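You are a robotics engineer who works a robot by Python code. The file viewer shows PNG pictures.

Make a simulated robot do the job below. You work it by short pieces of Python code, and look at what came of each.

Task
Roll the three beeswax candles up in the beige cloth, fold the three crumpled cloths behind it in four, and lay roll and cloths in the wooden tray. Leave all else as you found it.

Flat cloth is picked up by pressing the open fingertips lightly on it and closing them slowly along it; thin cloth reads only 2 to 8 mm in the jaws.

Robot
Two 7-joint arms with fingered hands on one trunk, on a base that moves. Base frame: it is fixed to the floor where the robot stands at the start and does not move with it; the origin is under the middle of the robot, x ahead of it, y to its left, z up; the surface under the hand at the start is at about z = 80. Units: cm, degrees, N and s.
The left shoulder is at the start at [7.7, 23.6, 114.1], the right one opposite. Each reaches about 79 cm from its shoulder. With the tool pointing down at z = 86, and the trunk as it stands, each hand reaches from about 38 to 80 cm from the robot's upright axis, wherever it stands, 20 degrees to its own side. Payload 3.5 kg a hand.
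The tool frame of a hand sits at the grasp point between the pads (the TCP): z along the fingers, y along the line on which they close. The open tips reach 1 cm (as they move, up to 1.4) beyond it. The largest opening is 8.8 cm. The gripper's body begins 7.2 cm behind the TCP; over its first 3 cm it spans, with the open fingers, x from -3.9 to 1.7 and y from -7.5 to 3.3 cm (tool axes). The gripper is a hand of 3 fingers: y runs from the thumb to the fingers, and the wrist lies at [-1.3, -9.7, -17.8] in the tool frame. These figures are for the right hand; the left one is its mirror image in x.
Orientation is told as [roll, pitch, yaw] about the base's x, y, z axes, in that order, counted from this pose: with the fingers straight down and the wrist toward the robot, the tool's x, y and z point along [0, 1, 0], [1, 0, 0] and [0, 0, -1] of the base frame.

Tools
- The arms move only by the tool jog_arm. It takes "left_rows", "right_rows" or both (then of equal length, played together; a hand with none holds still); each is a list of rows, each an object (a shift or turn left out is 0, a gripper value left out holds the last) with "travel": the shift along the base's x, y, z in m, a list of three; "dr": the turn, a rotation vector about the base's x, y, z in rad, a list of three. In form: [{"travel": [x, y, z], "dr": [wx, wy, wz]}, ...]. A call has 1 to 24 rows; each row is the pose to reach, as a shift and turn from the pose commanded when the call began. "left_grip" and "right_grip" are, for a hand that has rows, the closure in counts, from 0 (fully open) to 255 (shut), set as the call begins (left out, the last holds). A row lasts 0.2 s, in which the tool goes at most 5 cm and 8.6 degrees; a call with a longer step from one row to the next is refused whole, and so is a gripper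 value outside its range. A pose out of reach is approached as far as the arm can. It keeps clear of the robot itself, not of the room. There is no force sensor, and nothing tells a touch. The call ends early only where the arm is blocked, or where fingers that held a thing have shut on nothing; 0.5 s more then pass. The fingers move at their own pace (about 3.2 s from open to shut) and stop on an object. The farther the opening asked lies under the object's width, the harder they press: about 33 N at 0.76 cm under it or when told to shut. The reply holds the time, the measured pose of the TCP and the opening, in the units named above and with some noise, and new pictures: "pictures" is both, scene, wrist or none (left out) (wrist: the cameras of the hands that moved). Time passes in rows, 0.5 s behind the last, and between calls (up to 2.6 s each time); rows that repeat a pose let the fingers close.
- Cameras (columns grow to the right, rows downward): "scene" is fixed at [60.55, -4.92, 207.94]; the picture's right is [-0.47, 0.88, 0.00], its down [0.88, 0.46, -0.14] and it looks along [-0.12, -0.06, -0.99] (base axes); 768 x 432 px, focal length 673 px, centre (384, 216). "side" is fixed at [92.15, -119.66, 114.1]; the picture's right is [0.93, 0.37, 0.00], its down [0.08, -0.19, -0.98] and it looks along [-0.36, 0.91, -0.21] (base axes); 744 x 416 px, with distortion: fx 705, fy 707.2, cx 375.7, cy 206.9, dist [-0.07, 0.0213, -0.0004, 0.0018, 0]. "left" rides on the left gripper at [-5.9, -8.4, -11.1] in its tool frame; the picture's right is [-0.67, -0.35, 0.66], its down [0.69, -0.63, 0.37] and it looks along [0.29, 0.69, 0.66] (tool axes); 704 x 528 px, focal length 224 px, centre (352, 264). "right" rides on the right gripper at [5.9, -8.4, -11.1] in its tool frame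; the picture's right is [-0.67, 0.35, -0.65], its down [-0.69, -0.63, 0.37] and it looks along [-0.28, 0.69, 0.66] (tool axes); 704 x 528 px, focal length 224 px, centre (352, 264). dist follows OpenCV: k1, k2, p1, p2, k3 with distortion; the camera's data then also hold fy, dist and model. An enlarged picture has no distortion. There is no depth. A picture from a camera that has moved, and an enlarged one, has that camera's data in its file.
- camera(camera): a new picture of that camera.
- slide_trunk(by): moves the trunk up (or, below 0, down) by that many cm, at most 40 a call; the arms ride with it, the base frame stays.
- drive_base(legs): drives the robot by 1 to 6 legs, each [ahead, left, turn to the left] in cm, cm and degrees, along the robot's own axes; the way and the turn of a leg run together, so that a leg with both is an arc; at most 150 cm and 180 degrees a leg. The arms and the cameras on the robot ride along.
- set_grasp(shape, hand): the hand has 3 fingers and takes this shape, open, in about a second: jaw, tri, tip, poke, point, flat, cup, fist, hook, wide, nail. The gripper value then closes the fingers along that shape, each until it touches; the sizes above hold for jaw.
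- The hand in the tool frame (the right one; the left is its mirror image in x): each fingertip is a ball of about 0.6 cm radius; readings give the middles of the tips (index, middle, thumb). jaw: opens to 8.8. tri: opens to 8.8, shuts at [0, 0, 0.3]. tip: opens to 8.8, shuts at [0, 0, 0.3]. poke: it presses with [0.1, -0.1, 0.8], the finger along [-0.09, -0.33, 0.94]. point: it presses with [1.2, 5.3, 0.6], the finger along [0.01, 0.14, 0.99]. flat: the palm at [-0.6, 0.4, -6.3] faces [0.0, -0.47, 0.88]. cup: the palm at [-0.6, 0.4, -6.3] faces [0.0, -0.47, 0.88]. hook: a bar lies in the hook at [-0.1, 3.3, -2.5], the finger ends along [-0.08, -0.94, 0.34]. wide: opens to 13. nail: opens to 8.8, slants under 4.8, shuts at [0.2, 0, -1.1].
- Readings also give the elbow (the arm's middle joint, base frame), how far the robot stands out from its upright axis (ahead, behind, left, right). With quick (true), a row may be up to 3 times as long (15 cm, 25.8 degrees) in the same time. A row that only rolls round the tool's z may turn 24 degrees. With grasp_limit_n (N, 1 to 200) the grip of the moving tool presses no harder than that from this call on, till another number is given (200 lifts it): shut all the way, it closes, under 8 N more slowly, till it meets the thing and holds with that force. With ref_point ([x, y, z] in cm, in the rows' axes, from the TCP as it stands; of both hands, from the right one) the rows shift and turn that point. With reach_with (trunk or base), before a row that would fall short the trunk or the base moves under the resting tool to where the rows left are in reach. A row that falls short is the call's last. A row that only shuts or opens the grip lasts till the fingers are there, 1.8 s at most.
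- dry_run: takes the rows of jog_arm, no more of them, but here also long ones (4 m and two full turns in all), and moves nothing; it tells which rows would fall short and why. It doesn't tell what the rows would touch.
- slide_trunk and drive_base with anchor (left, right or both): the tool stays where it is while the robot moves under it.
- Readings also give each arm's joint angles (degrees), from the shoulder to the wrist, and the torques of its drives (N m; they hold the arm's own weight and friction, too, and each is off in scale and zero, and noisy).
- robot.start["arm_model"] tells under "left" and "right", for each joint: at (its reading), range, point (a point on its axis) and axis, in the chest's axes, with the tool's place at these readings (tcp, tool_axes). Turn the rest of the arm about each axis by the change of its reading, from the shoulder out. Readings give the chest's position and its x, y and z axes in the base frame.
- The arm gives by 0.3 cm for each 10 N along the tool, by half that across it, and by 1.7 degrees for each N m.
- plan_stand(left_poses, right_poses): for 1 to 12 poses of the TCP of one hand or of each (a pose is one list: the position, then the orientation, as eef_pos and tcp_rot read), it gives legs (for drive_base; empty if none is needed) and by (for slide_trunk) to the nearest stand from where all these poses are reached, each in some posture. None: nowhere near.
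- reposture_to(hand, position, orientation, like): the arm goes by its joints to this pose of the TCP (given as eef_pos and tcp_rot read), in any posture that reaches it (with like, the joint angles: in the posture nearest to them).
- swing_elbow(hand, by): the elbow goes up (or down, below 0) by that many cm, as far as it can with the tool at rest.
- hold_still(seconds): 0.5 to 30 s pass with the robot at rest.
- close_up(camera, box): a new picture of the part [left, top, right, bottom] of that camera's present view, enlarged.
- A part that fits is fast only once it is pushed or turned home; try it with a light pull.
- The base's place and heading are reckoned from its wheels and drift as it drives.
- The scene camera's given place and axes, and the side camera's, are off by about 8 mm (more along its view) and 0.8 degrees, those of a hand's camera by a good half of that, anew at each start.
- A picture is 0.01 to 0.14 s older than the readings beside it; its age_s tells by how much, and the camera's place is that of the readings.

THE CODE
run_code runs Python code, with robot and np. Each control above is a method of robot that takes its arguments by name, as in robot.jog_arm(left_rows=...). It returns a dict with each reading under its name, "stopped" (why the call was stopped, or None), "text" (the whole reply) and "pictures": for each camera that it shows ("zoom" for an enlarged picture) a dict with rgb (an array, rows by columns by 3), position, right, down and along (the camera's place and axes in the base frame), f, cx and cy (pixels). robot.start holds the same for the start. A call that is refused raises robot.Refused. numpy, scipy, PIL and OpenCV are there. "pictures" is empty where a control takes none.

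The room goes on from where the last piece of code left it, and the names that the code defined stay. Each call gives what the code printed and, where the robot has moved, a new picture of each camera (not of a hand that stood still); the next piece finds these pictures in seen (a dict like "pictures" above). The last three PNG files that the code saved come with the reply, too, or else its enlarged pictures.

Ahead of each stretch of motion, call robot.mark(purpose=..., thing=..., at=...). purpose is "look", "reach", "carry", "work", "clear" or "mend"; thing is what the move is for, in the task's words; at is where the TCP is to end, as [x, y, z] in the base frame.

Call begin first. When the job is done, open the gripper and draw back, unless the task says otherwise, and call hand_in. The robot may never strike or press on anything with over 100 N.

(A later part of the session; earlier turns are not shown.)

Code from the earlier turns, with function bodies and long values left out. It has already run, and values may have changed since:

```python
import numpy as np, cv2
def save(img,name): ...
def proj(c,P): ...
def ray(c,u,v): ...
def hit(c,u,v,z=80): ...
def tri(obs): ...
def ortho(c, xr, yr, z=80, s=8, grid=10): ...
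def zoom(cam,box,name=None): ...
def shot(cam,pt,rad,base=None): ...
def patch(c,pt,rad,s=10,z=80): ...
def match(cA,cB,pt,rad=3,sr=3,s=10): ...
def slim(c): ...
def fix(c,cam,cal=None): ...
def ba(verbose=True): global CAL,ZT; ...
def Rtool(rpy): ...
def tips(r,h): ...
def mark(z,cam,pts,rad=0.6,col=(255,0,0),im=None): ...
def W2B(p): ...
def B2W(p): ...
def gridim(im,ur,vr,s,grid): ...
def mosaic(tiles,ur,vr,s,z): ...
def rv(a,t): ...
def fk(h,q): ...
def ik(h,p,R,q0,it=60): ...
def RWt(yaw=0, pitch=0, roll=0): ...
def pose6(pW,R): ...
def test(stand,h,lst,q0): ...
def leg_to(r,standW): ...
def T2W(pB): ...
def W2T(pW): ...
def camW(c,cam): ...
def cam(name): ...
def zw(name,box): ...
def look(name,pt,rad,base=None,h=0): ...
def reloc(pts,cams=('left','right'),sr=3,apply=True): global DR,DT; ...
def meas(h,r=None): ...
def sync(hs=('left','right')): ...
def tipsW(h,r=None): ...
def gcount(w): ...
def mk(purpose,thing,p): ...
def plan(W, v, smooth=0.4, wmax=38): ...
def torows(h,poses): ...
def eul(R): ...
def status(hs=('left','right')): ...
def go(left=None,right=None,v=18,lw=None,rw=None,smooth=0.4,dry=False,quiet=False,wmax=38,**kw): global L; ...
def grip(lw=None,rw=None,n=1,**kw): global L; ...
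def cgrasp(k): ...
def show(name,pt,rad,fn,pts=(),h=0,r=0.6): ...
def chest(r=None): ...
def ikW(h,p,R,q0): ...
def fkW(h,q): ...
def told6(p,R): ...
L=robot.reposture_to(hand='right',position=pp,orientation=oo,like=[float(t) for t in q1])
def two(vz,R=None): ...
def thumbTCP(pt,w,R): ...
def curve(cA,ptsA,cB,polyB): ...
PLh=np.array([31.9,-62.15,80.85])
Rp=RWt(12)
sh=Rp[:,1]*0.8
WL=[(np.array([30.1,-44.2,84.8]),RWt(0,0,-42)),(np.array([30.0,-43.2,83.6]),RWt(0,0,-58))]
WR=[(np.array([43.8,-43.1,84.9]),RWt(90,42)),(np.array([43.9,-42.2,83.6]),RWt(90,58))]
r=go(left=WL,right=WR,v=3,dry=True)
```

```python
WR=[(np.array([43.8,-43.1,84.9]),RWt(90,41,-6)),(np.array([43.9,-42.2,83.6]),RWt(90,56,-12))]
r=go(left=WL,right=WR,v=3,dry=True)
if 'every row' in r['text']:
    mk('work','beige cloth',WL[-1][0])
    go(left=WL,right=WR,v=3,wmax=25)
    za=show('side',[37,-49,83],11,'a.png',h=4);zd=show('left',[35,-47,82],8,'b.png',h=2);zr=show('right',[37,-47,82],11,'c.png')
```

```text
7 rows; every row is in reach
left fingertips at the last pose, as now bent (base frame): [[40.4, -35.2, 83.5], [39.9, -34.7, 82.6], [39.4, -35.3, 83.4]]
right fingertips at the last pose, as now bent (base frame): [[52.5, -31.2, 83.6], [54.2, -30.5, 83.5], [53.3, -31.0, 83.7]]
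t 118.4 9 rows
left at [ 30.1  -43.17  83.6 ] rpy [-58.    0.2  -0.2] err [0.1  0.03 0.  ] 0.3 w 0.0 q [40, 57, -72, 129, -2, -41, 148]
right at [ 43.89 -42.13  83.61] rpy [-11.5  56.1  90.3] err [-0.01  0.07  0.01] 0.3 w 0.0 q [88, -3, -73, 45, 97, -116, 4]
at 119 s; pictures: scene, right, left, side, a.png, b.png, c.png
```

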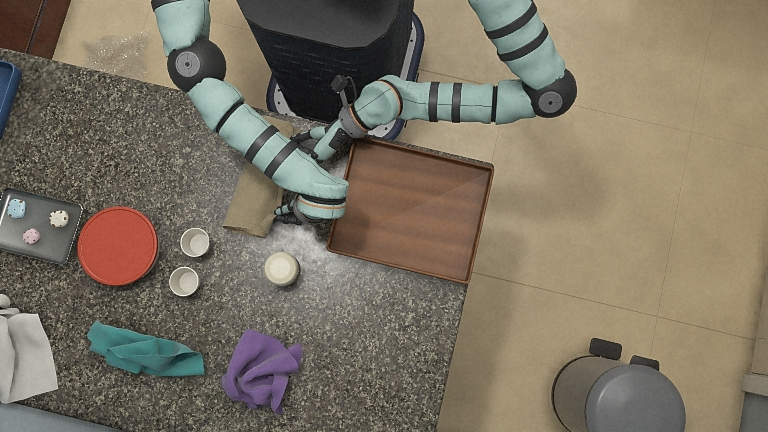

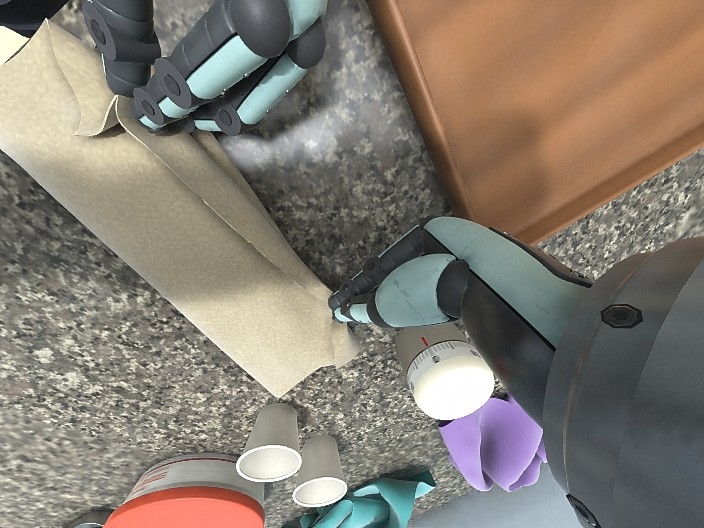

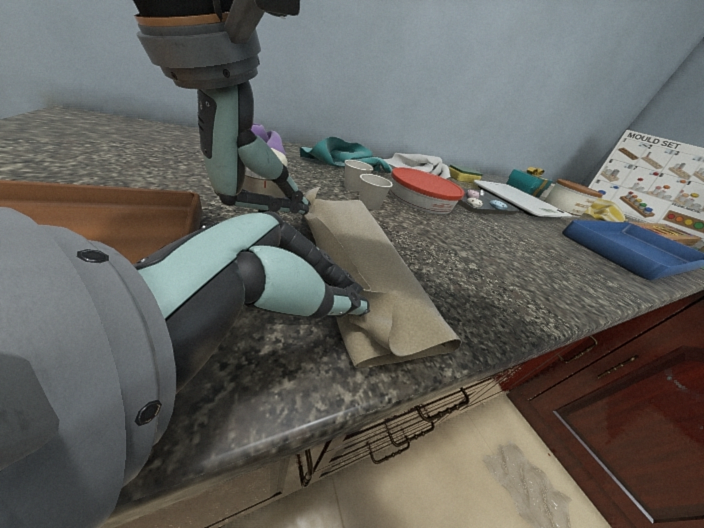

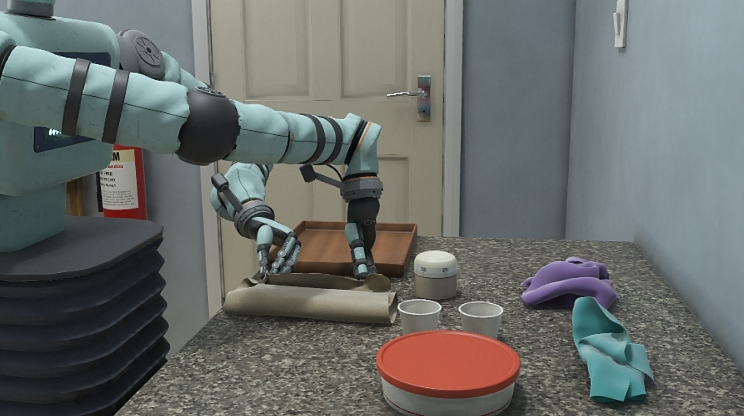

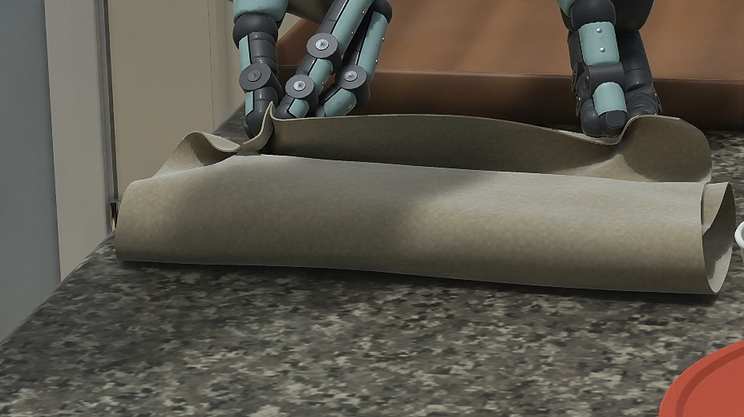

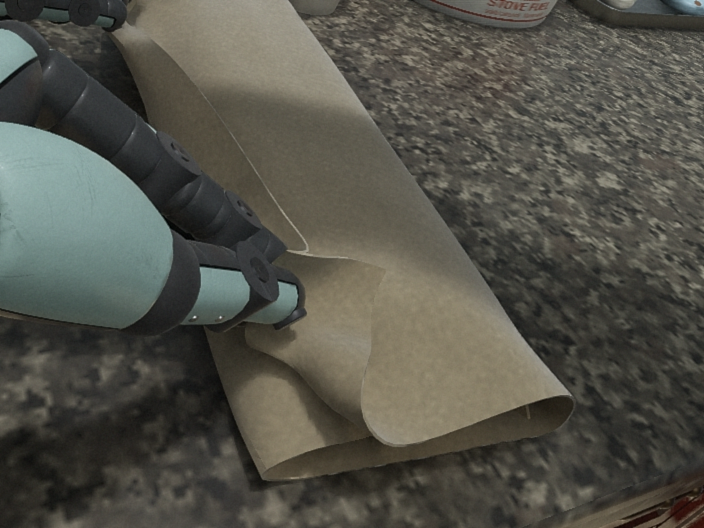

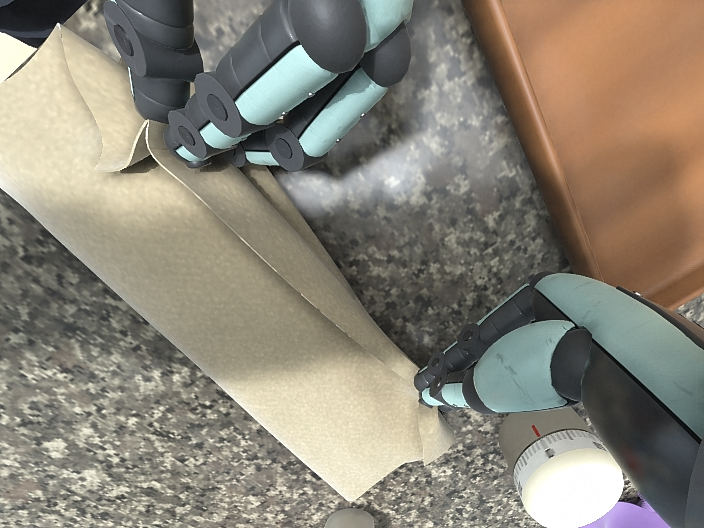

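```python
print([hit(zd,*q,81.2).round(2) for q in((262,474),(573,405))])
print('corner',tri([(zd,385,270),(zr,100,170)]),'kink',tri([(zd,385,443),(zr,58,24),(za,192,133)]))
curve(zr,[(150,150),(190,195),(250,248),(330,318),(400,378)],zd,[(305,250),(265,185),(215,112),(180,66),(150,40),(120,25)])
zs_=show('scene',[37,-46,81],13,'b.png')
save(gridim(ortho(zs_,(24,52),(-60,-34),z=81.3,s=25,grid=0),(24,52),(-60,-34),25,2),'a.png')
print(tipsW('left').round(2),tipsW('right').round(2))
```

```text
[array([ 26.61, -42.61,  81.2 ]), array([ 26.23, -51.63,  81.2 ])]
corner (array([ 29.81595503, -46.72772969,  83.43370036]), [0.04, 0.04]) kink (array([ 26.42491007, -44.53454133,  82.90724056]), [0.57, 0.17, 0.48])
(150, 150) [ 30.45 -44.65  83.86] [0.02, 0.02]
(190, 195) [ 31.71 -45.08  83.18] [0.0, 0.0]
(250, 248) [ 34.24 -44.5   83.77] [0.0, 0.0]
(330, 318) [ 38.04 -43.91  84.01] [0.0, 0.0]
(400, 378) [ 42.87 -43.75  82.83] [0.0, 0.0]
[[ 30.73 -43.6   83.57]
 [ 30.22 -43.04  82.61]
 [ 29.62 -43.47  83.36]] [[ 43.25 -42.47  83.67]
 [ 45.14 -42.24  83.59]
 [ 44.05 -42.55  83.74]]
at 119 s; pictures: b.png, a.png
```

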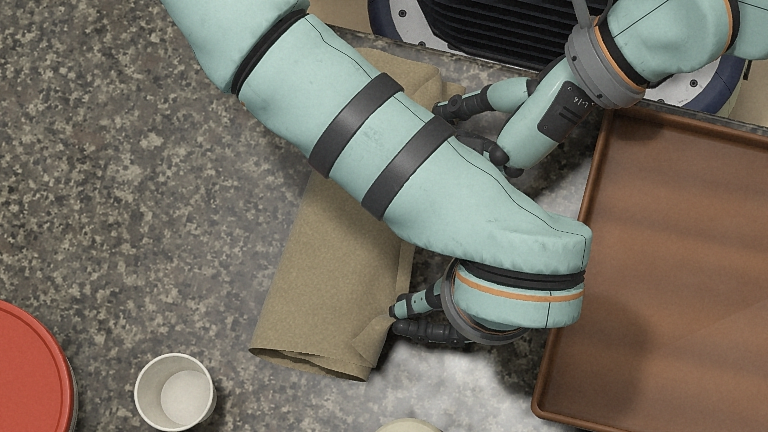

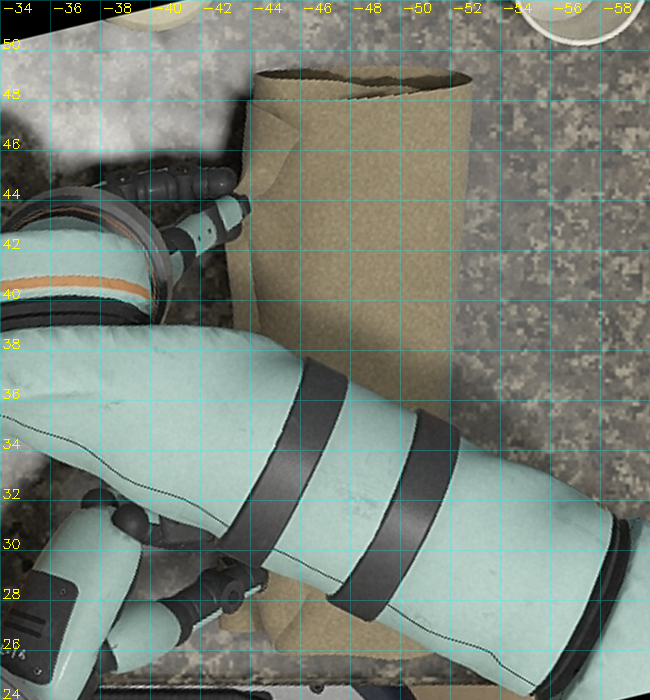

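```python
mk('work','beige cloth',[43.9,-41.7,81.8])
go(left=[(np.array([29.6,-42.6,82.9]),None)],right=[(np.array([43.9,-41.9,82.7]),None)],v=2.5,quiet=True)
go(left=[(np.array([29.6,-42.3,83]),None),(np.array([30,-40.3,84]),RWt(0,0,-50)),(np.array([30.5,-41,87]),RWt(0,0,-25))],right=[(np.array([43.9,-41.8,82.3]),None),(np.array([43.9,-41.7,81.9]),None),(None,None)],v=[('t',.6),4,6],lw=5)
za=show('side',[37,-47,83],11,'a.png',h=4);zd=show('left',[35,-46,82],8,'b.png',h=2);zr=show('right',[37,-46,82],11,'c.png')
```

```text
t 125.2 12 rows
left at [ 30.55 -40.94  86.99] rpy [-25.    0.1   0.3] err [ 0.05  0.06 -0.01] 0.3 w 4.85 q [68, 55, -80, 140, 47, -88, 143]
right at [ 43.87 -41.69  81.91] rpy [-11.6  56.   90.3] err [-0.03  0.01  0.01] 0.2 w 0.0 q [91, -4, -83, 40, 102, -107, 0]
at 125 s; pictures: scene, right, left, side, a.png, b.png, c.png
```

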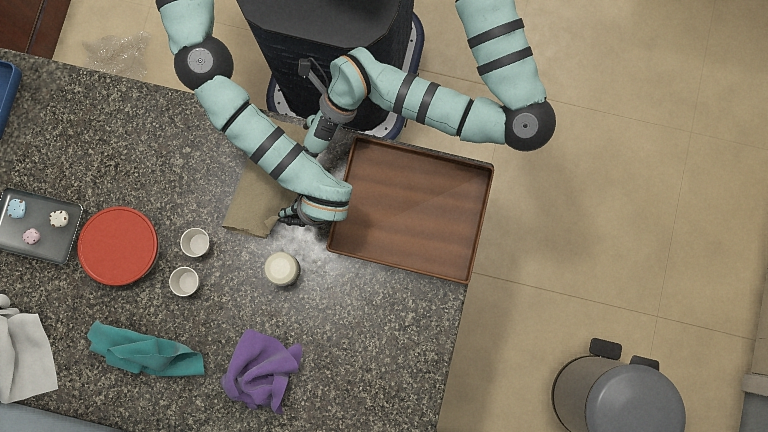

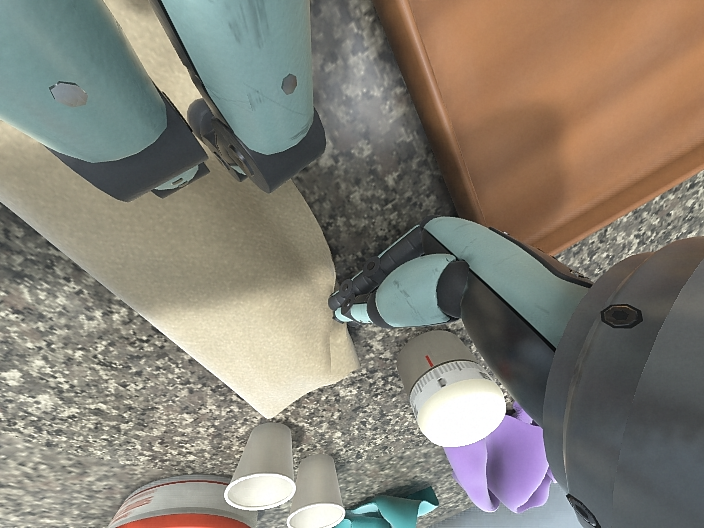

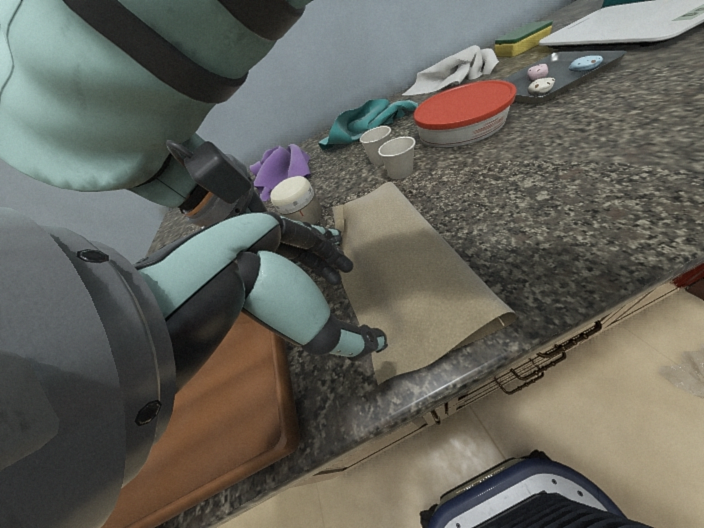

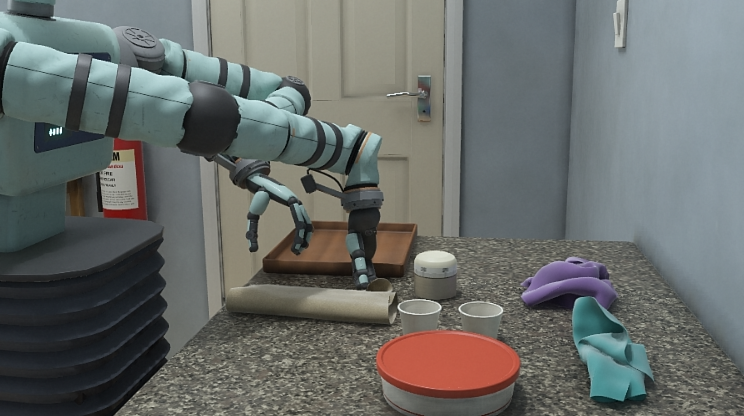

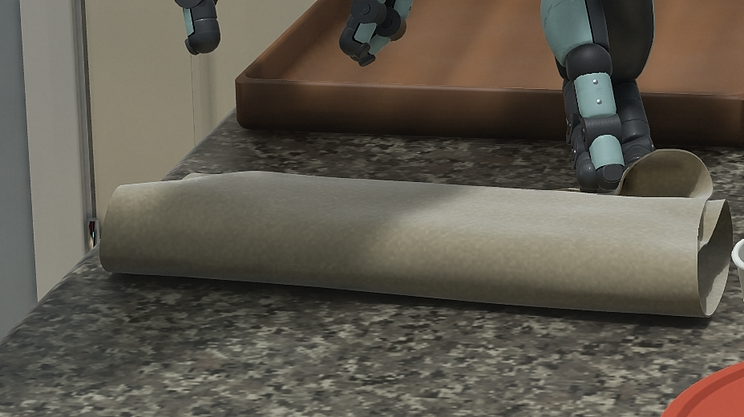

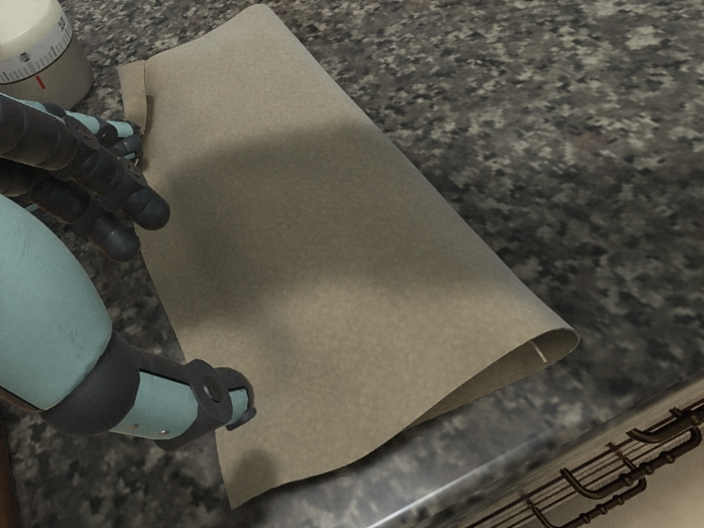

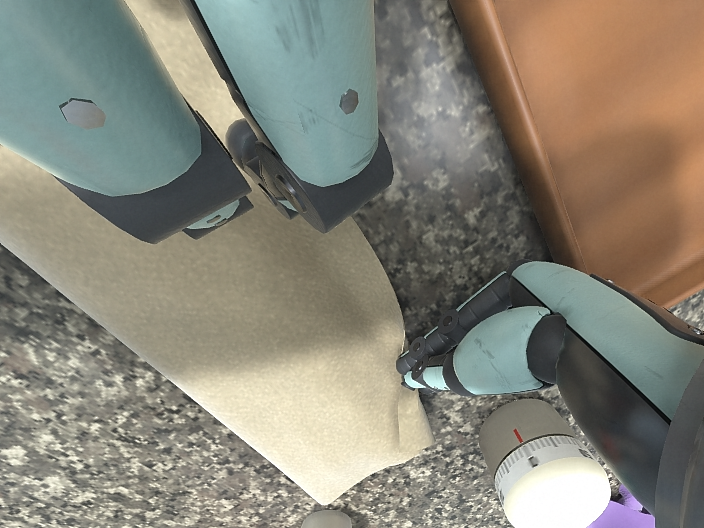

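```python
mk('clear','beige cloth',[43,-45,90])
go(left=[(np.array([29.5,-40,87.3]),RWt(-10,0,-20)),(np.array([29,-39,87.5]),RWt(-25,0,-12)),(np.array([29,-39,88]),RWt(-45,0,-5)),(np.array([29.5,-42,89]),RWt(-75))],
   right=[(np.array([43.9,-41.3,82.6]),None),(np.array([43.9,-39.8,83.3]),RWt(90,50,-10)),(np.array([43.9,-40.5,86.5]),RWt(90,35,-6)),(np.array([43,-47,90]),RWt(90,10))],v=[('t',.7),4,8,10],rw=2.5)
za=show('side',[37,-47,83],11,'a.png',h=4);zd=show('left',[35,-46,82],10,'b.png',h=2);zr=show('right',[38,-46,82],11,'c.png')
```

```text
t 129.2 15 rows
left at [ 29.61 -42.01  89.01] rpy [  0.1  -0.1 -74.7] err [ 0.11 -0.01  0.01] 0.4 w 4.85 q [94, 59, -95, 129, 75, -40, 37]
right at [ 42.97 -46.99  89.98] rpy [-0.2 10.1 90.3] err [-0.03  0.01 -0.02] 0.4 w 2.6 q [79, 36, -62, 85, 113, -83, -6]
at 129 s; pictures: scene, right, left, side, a.png, b.png, c.png
```

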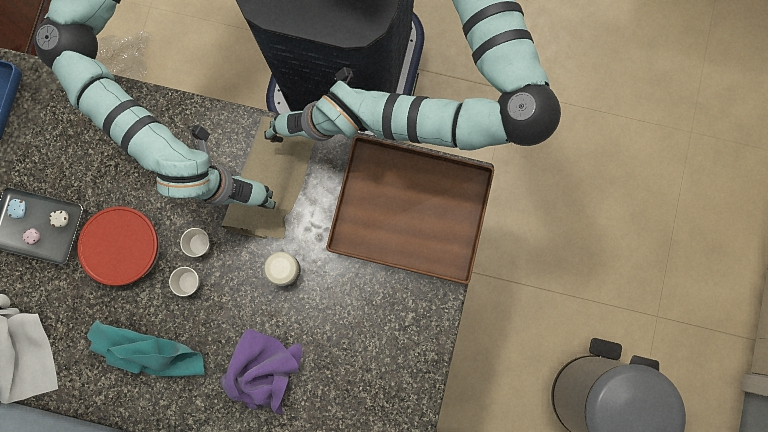

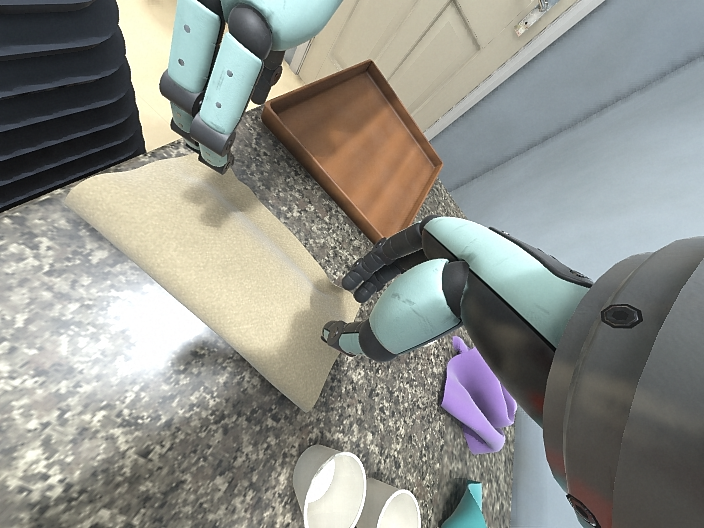

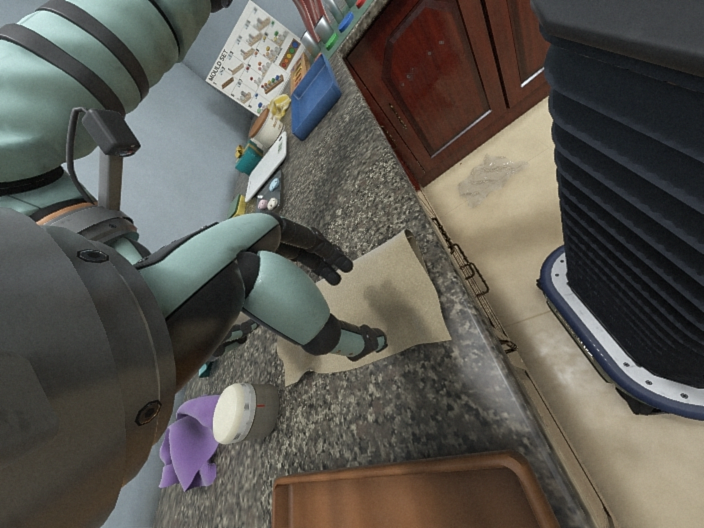

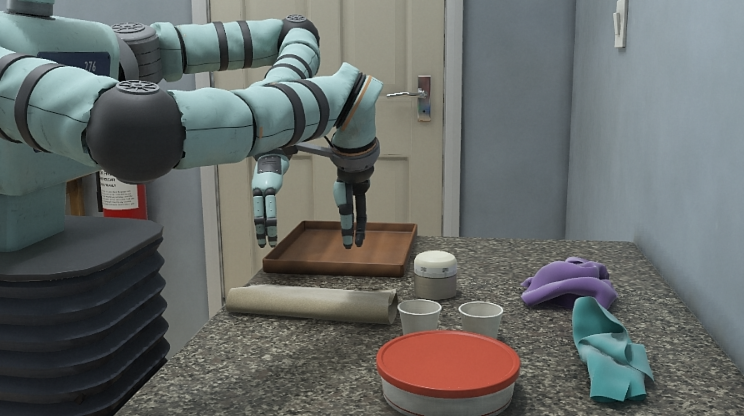

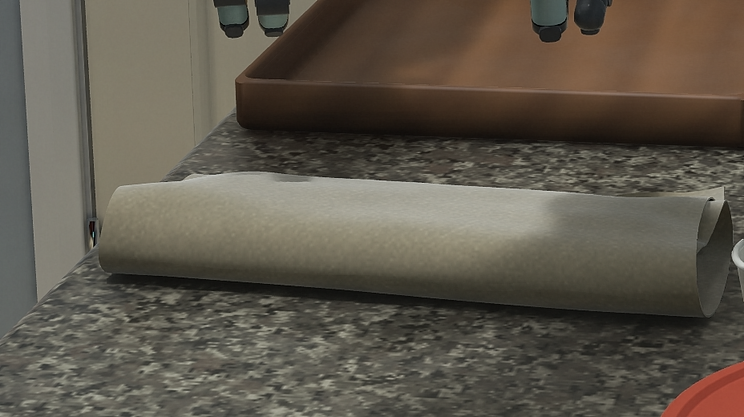

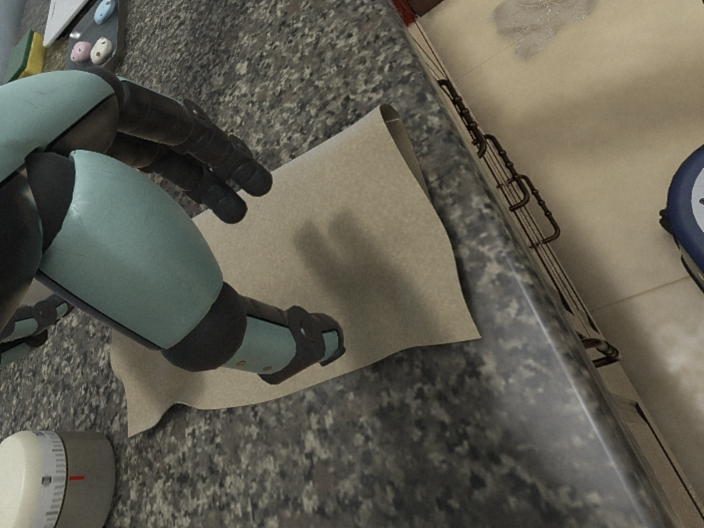

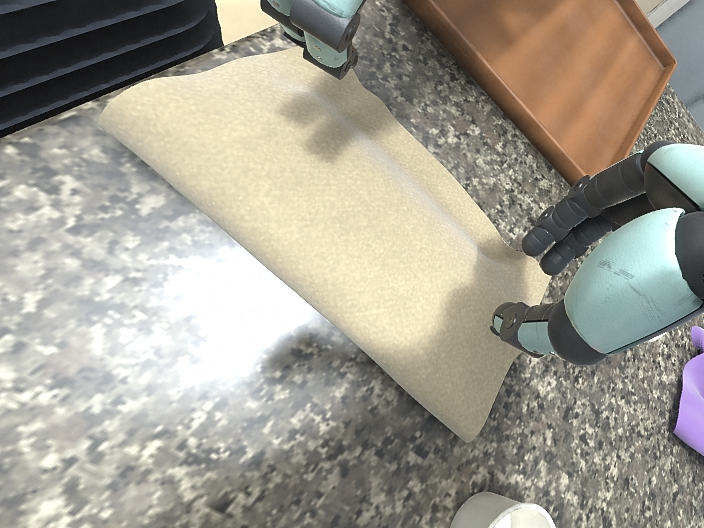

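```python
zs_=show('scene',[37,-46,81],13,'b.png')
ims=[gridim(ortho(c,(24,52),(-56,-36),z=z,s=20,grid=0),(24,52),(-56,-36),20,2) for c,z in((zs_,81.3),(zd,80.2),(zr,81.5))]
save(np.hstack(ims),'a.png')
zz=show('side',[48,-48,81.5],2.5,'c.png',h=1.5)
```

```text
at 129 s; pictures: b.png, a.png, c.png
```

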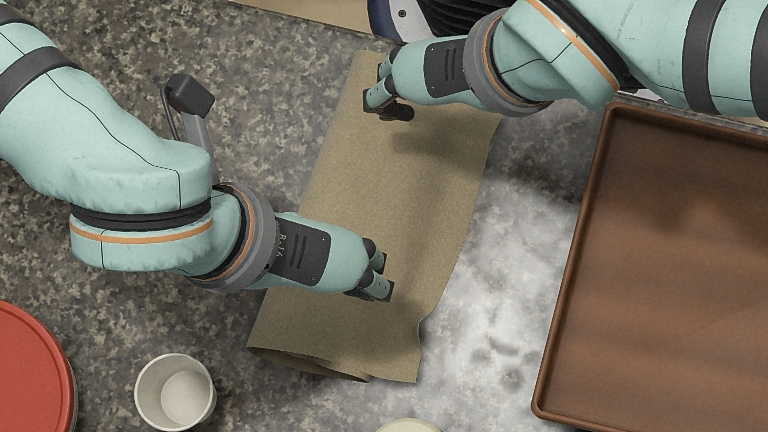

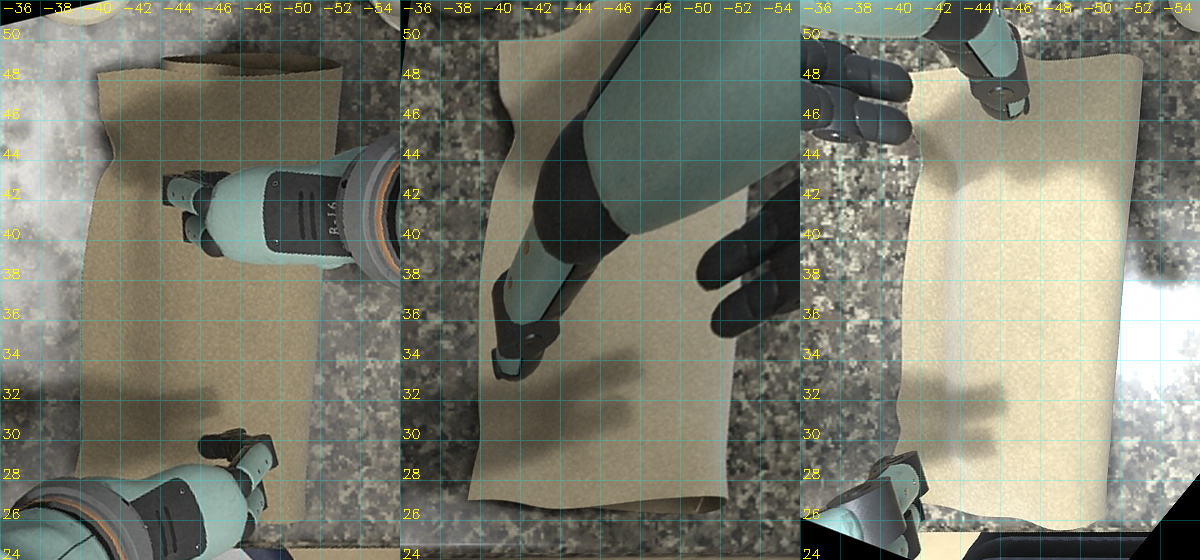

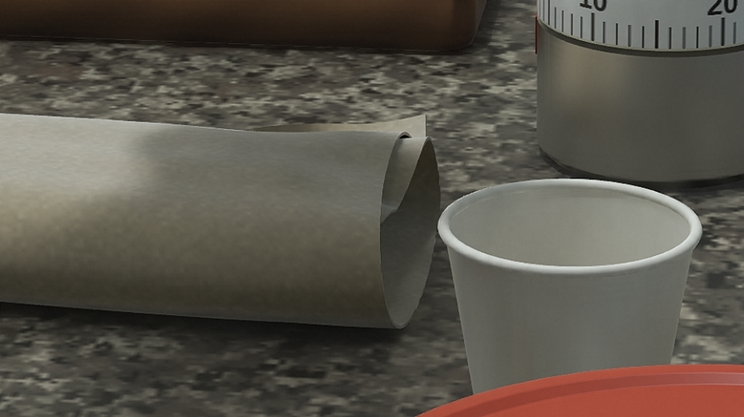

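```python
sync()
G=np.array([37.7,-48.1,81.72]);RG=RWt(-94.5)
WL=[(np.array([33,-45,89]),RWt(-88)),(G+[0,0,5],RG),(G+[0,0,3],None),(G,None)]
WR=[(np.array([43,-58,93]),RWt(75)),(np.array([44,-68,96]),RWt(50)),(np.array([44,-70,97]),RWt(40)),(np.array([44,-71,97]),RWt(30))]
r=go(left=WL,right=WR,v=[14,14,6,4],dry=True)
assert 'every row' in r['text']
mk('reach','roll of candles',G)
go(left=WL,right=WR,v=[14,14,6,4],lw=8.8)
print(tipsW('left').round(2))
zd=show('left',[37,-47,82],8,'a.png',h=2)
mk('work','roll of candles',G)
grip(lw=0,grasp_limit_n=12)
print(tipsW('left').round(2))
za=show('side',[37,-47,83],11,'b.png',h=4);zd=show('left',[35,-47,82],9,'c.png',h=2)
```

```text
16 rows; every row is in reach
left fingertips at the last pose, as now bent (base frame): [[48.3, -41.0, 81.4], [49.8, -40.7, 81.4], [47.8, -34.7, 81.5]]
right fingertips at the last pose, as now bent (base frame): [[60.9, -57.0, 96.7], [61.9, -58.0, 96.6], [58.5, -60.0, 96.8]]
t 133.4 16 rows
left at [ 37.62 -48.06  81.68] rpy [ -0.1   0.1 -94.5] err [-0.08  0.04 -0.04] 0.1 w 8.65 q [86, 38, -92, 92, 116, -41, -25]
right at [ 44.07 -71.03  97.03] rpy [ 0.3 -0.1 29.7] err [ 0.07 -0.03  0.03] 0.4 w 2.6 q [64, 81, -49, 113, 97, -66, 39]
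[[ 36.6  -52.86  81.48]
 [ 38.26 -53.13  81.37]
 [ 38.   -43.1   81.65]]
t 135.4
left at [ 37.61 -48.04  81.72] rpy [ -0.1   0.1 -94.5] err [-0.09  0.06  0.  ] 0.1 w 6.5 q [86, 38, -92, 92, 116, -41, -25]
[[ 36.82 -51.84  81.34]
 [ 38.36 -51.89  81.45]
 [ 37.88 -43.84  81.47]]
at 136 s; pictures: scene, right, left, side, a.png, b.png, c.png
```

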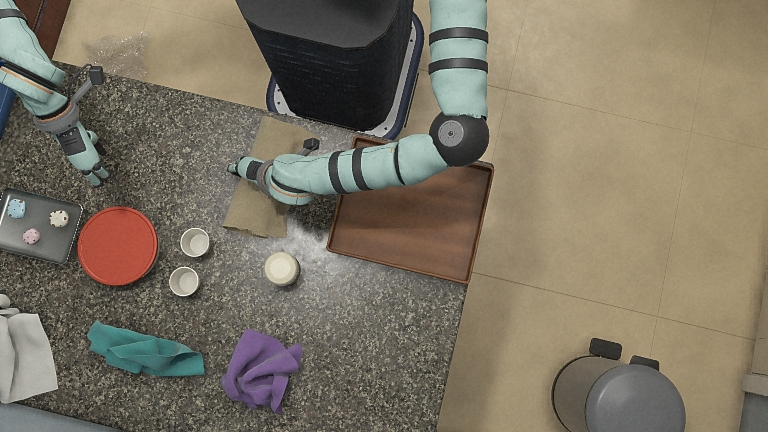

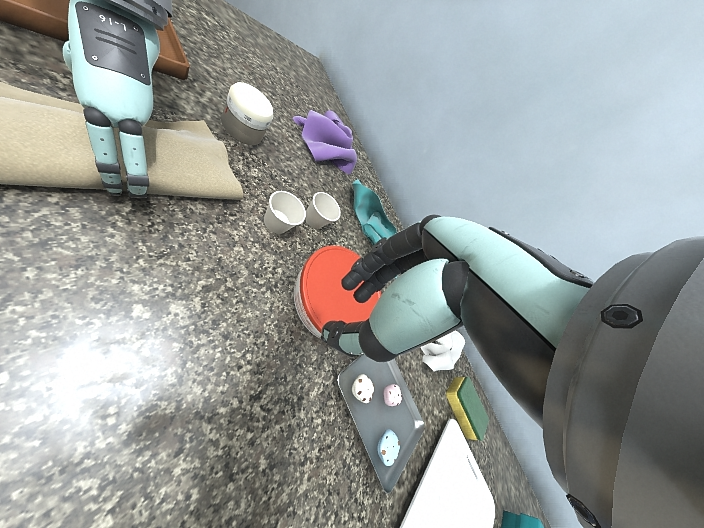

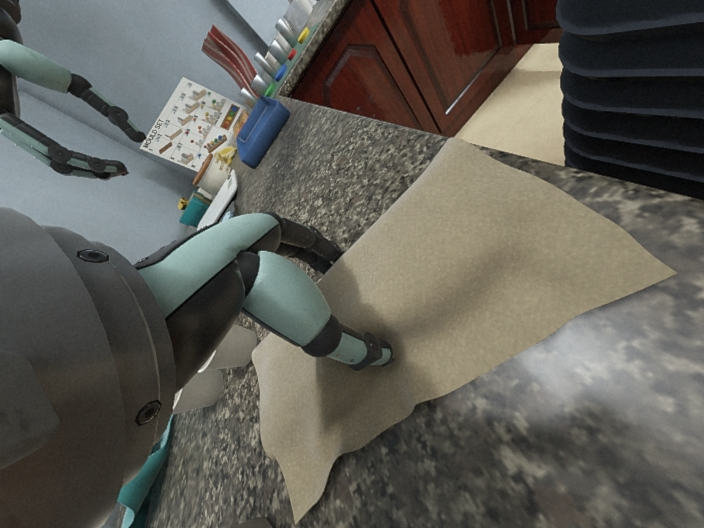

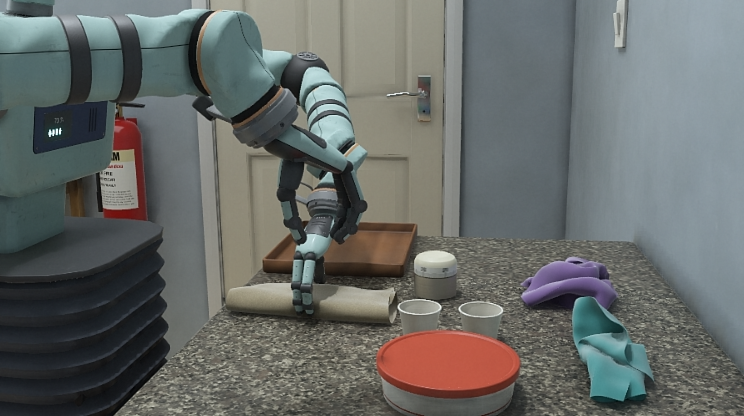

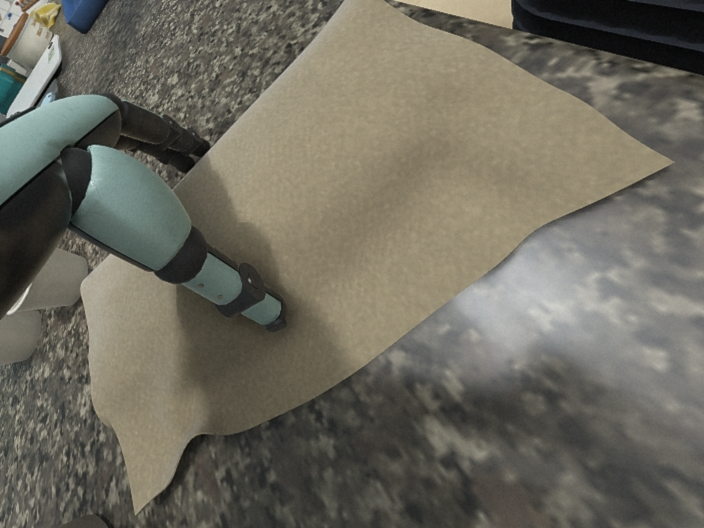

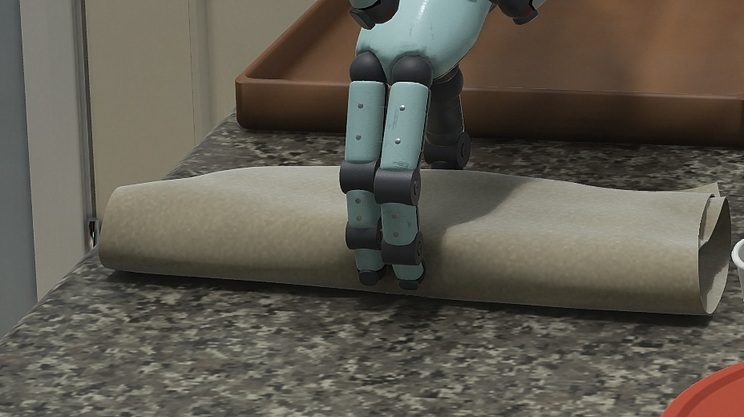

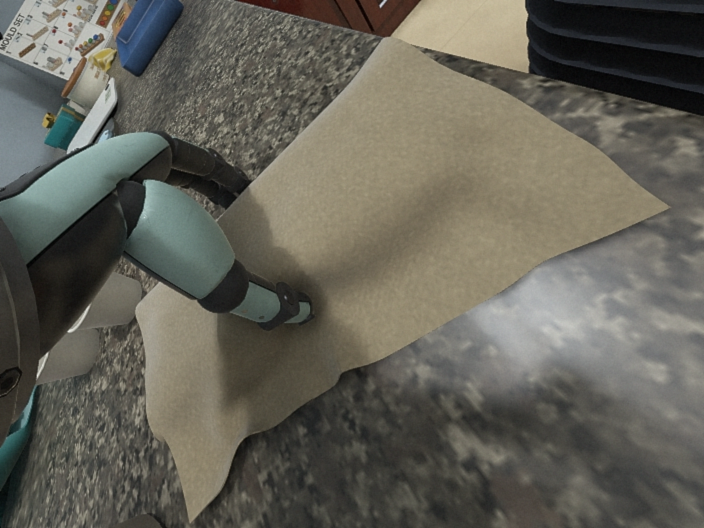

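```python
mk('work','roll of candles',G+[0,-1.5,4.5])
go(left=[(G+[0,-.2,1.2],None),(G+[0,-1.5,4.5],RWt(-91,0))],v=[2.5,4])
print(tipsW('left').round(2))
za=show('side',[37,-47,84],11,'b.png',h=4);zd=show('left',[35,-47,84],9,'c.png',h=2);zr=show('right',[37,-47,84],11,'a.png',h=2)
```

```text
STOPPED time_s: 137.7
left_eef_pos: [48.54, -38.95, 85.29]
left_tcp_rot: [-0.1, 0.2, -78.5]
left_gripper_width: 2.4
left_shape: jaw
left_fingertips: [[-0.52, 1.59, 0.31], [0.89, 1.87, 0.26], [-0.03, -1.35, 0.11]]
left_joint angles: [91.5, 39.2, -91.7, 94.9, 115.5, -41.1, -17.4]
left_joint torques: [14.43, 3.87, 6.37, 0.08, 0.0, 0.2, -0.1]
left_elbow: [32.2, -7.1, 113.4]
right_eef_pos: [59.9, -58.7, 97.01]
right_tcp_rot: [0.3, -0.1, 43.3]
right_gripper_width: 2.6
right_shape: jaw
right_fingertips: [[0.5, 1.88, 0.34], [-0.9, 1.85, 0.37], [0.01, -1.89, 0.16]]
right_joint angles: [63.5, 80.7, -49.0, 113.2, 96.9, -65.8, 38.8]
right_joint torques: [10.37, 6.18, 6.19, -0.37, -0.09, 0.21, 0.03]
right_elbow: [36.7, -89.8, 114.3]
left joints allow a turn about the tool's z of: [230.0, -10.0]
trunk travel left (down, up): [-21.3, 24.1]
robot x, y, heading: [3.08, -46.21, 13.3]
stands out: [57.0, 24.0, 38.0, 57.0]
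chest position: [5.46, -45.85, 113.56]
chest axes: [[0.961, 0.2271, -0.1575], [-0.2298, 0.9732, 0.0012], [0.1536, 0.035, 0.9875]]
stopped in row 7 (left hand): the held thing left the tool; the commanded pose is now the measured one
left at [ 37.61 -49.2   85.29] rpy [ -0.1   0.2 -92.1] err [-0.09  0.4  -0.93] 1.1 w 2.4 q [92, 39, -92, 95, 116, -41, -17]
Traceback (most recent call last):
  File "code58", line 3, in <module>
    go(left=[(G+[0,-.2,1.2],None),(G+[0,-1.5,4.5],RWt(-91,0))],v=[2.5,4])
    ~~^^^^^^^^^^^^^^^^^^^^^^^^^^^^^^^^^^^^^^^^^^^^^^^^^^^^^^^^^^^^^^^^^^^
  File "code14", line 61, in go
    print('STOPPED',L['text']);status(W);sync(W);raise RuntimeError('stopped')
                                                 ^^^^^^^^^^^^^^^^^^^^^^^^^^^^^
RuntimeError: stopped
at 138 s; pictures: scene, left, side
```

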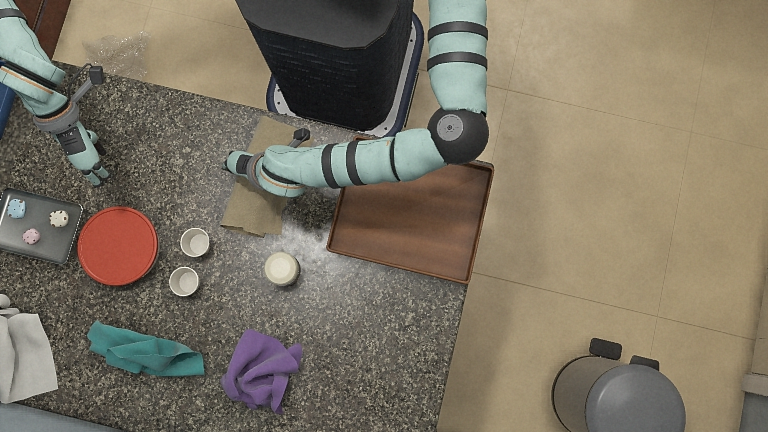

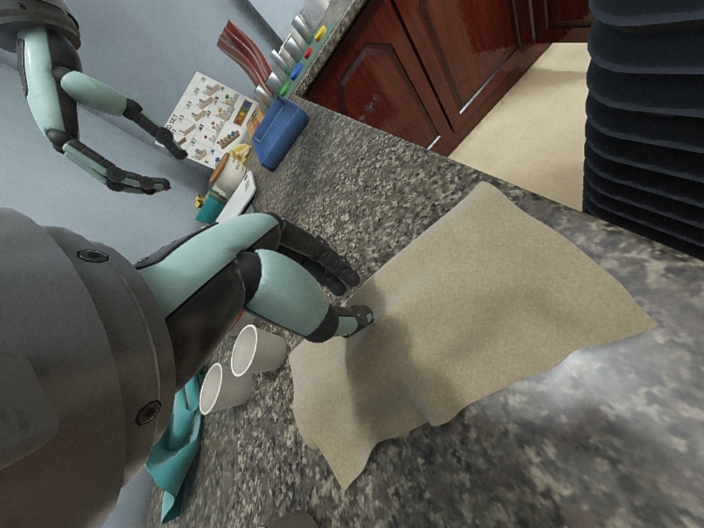

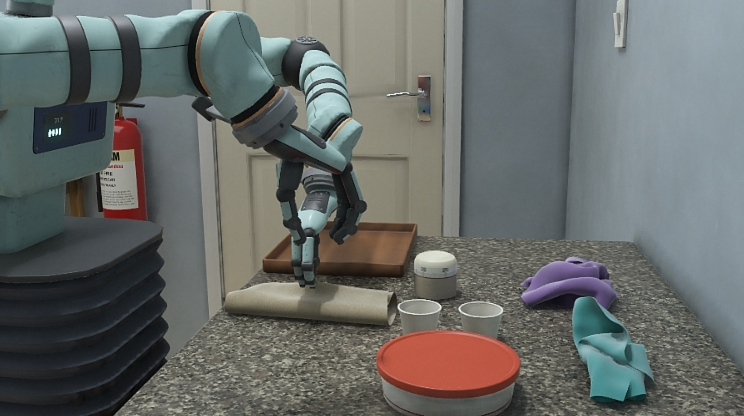

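```python
za=show('side',[37,-47,83],12,'b.png',h=2);zd=look('left',[35,-47,82],11,h=2);zr=show('right',[37,-47,82],11,'c.png',h=2);zs_=look('scene',[37,-46,81],13)
ims=[gridim(ortho(c,(24,52),(-56,-36),z=z,s=20,grid=0),(24,52),(-56,-36),20,2) for c,z in((zs_,81.3),(zd,80.5),(zr,81.3))]
save(np.hstack(ims),'a.png')
```

```text
at 139 s; pictures: b.png, c.png, a.png
```

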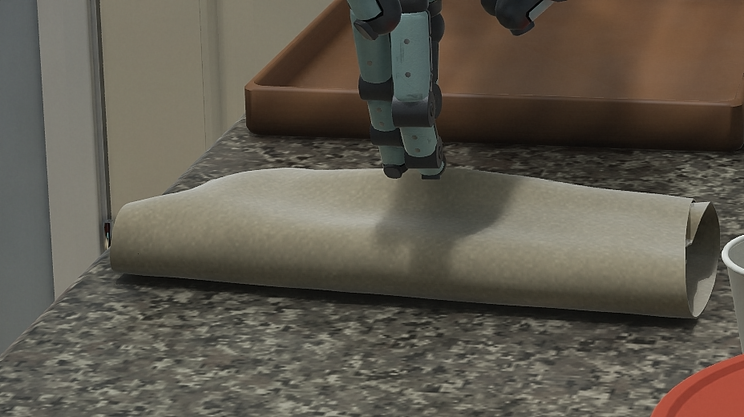

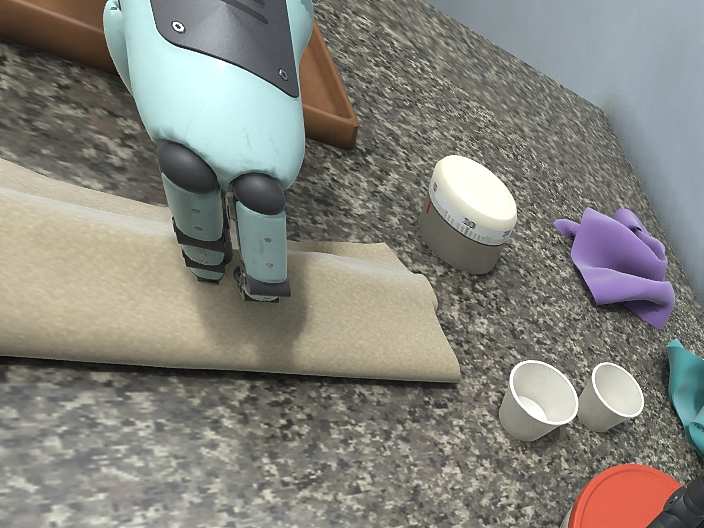

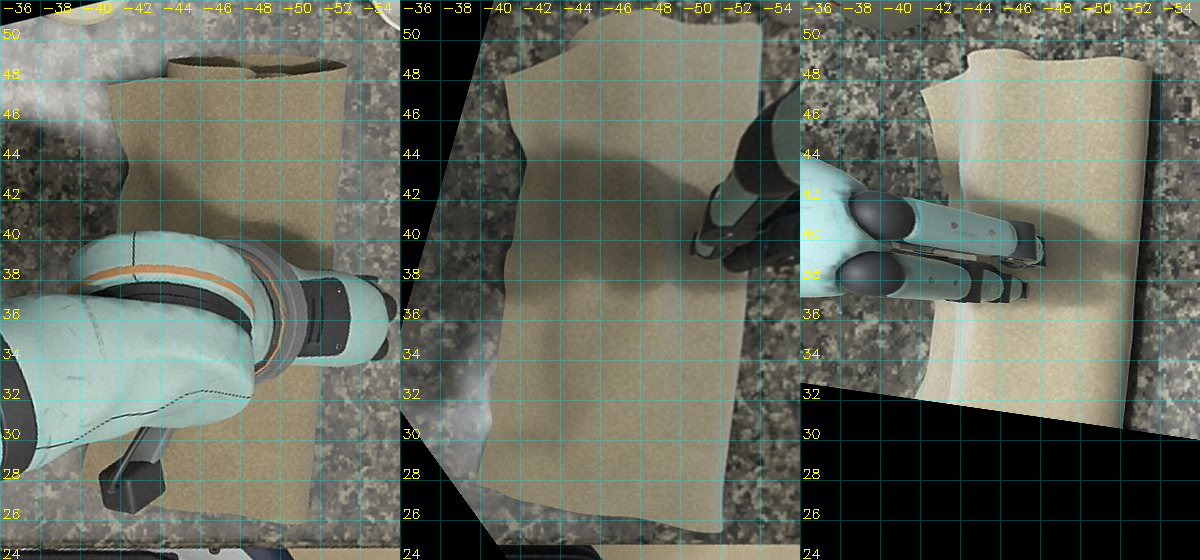

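```python
G=np.array([37.7,-48.45,81.05])
mk('mend','roll of candles',G)
go(left=[(G+[0,0,4.6],RG),(G+[0,0,4],None),(G+[0,0,1],None),(G,None)],v=[('t',1.2),('t',.8),4,2],lw=8.8)
print(tipsW('left').round(2))
grip(lw=0,grasp_limit_n=18)
print(tipsW('left').round(2))
za=show('side',[37,-47,83],12,'b.png',h=2);zd=show('left',[35,-47,82],9,'c.png',h=2);zr=show('right',[37,-47,82],8,'a.png',h=2)
```

```text
t 142.8 19 rows
left at [ 37.66 -48.45  81.04] rpy [ -0.2   0.  -94.2] err [-0.04  0.   -0.01] 0.4 w 8.05 q [85, 37, -91, 91, 115, -41, -25]
[[ 36.83 -53.31  80.82]
 [ 38.27 -53.54  80.76]
 [ 37.97 -43.47  80.89]]
t 144.9
left at [ 37.66 -48.44  81.02] rpy [ -0.2   0.  -94.2] err [-0.04  0.01 -0.03] 0.4 w 6.38 q [85, 37, -91, 91, 115, -41, -25]
[[ 37.   -52.15  80.82]
 [ 38.31 -52.35  80.7 ]
 [ 37.93 -44.35  80.88]]
at 145 s; pictures: scene, left, side, b.png, c.png, a.png
```

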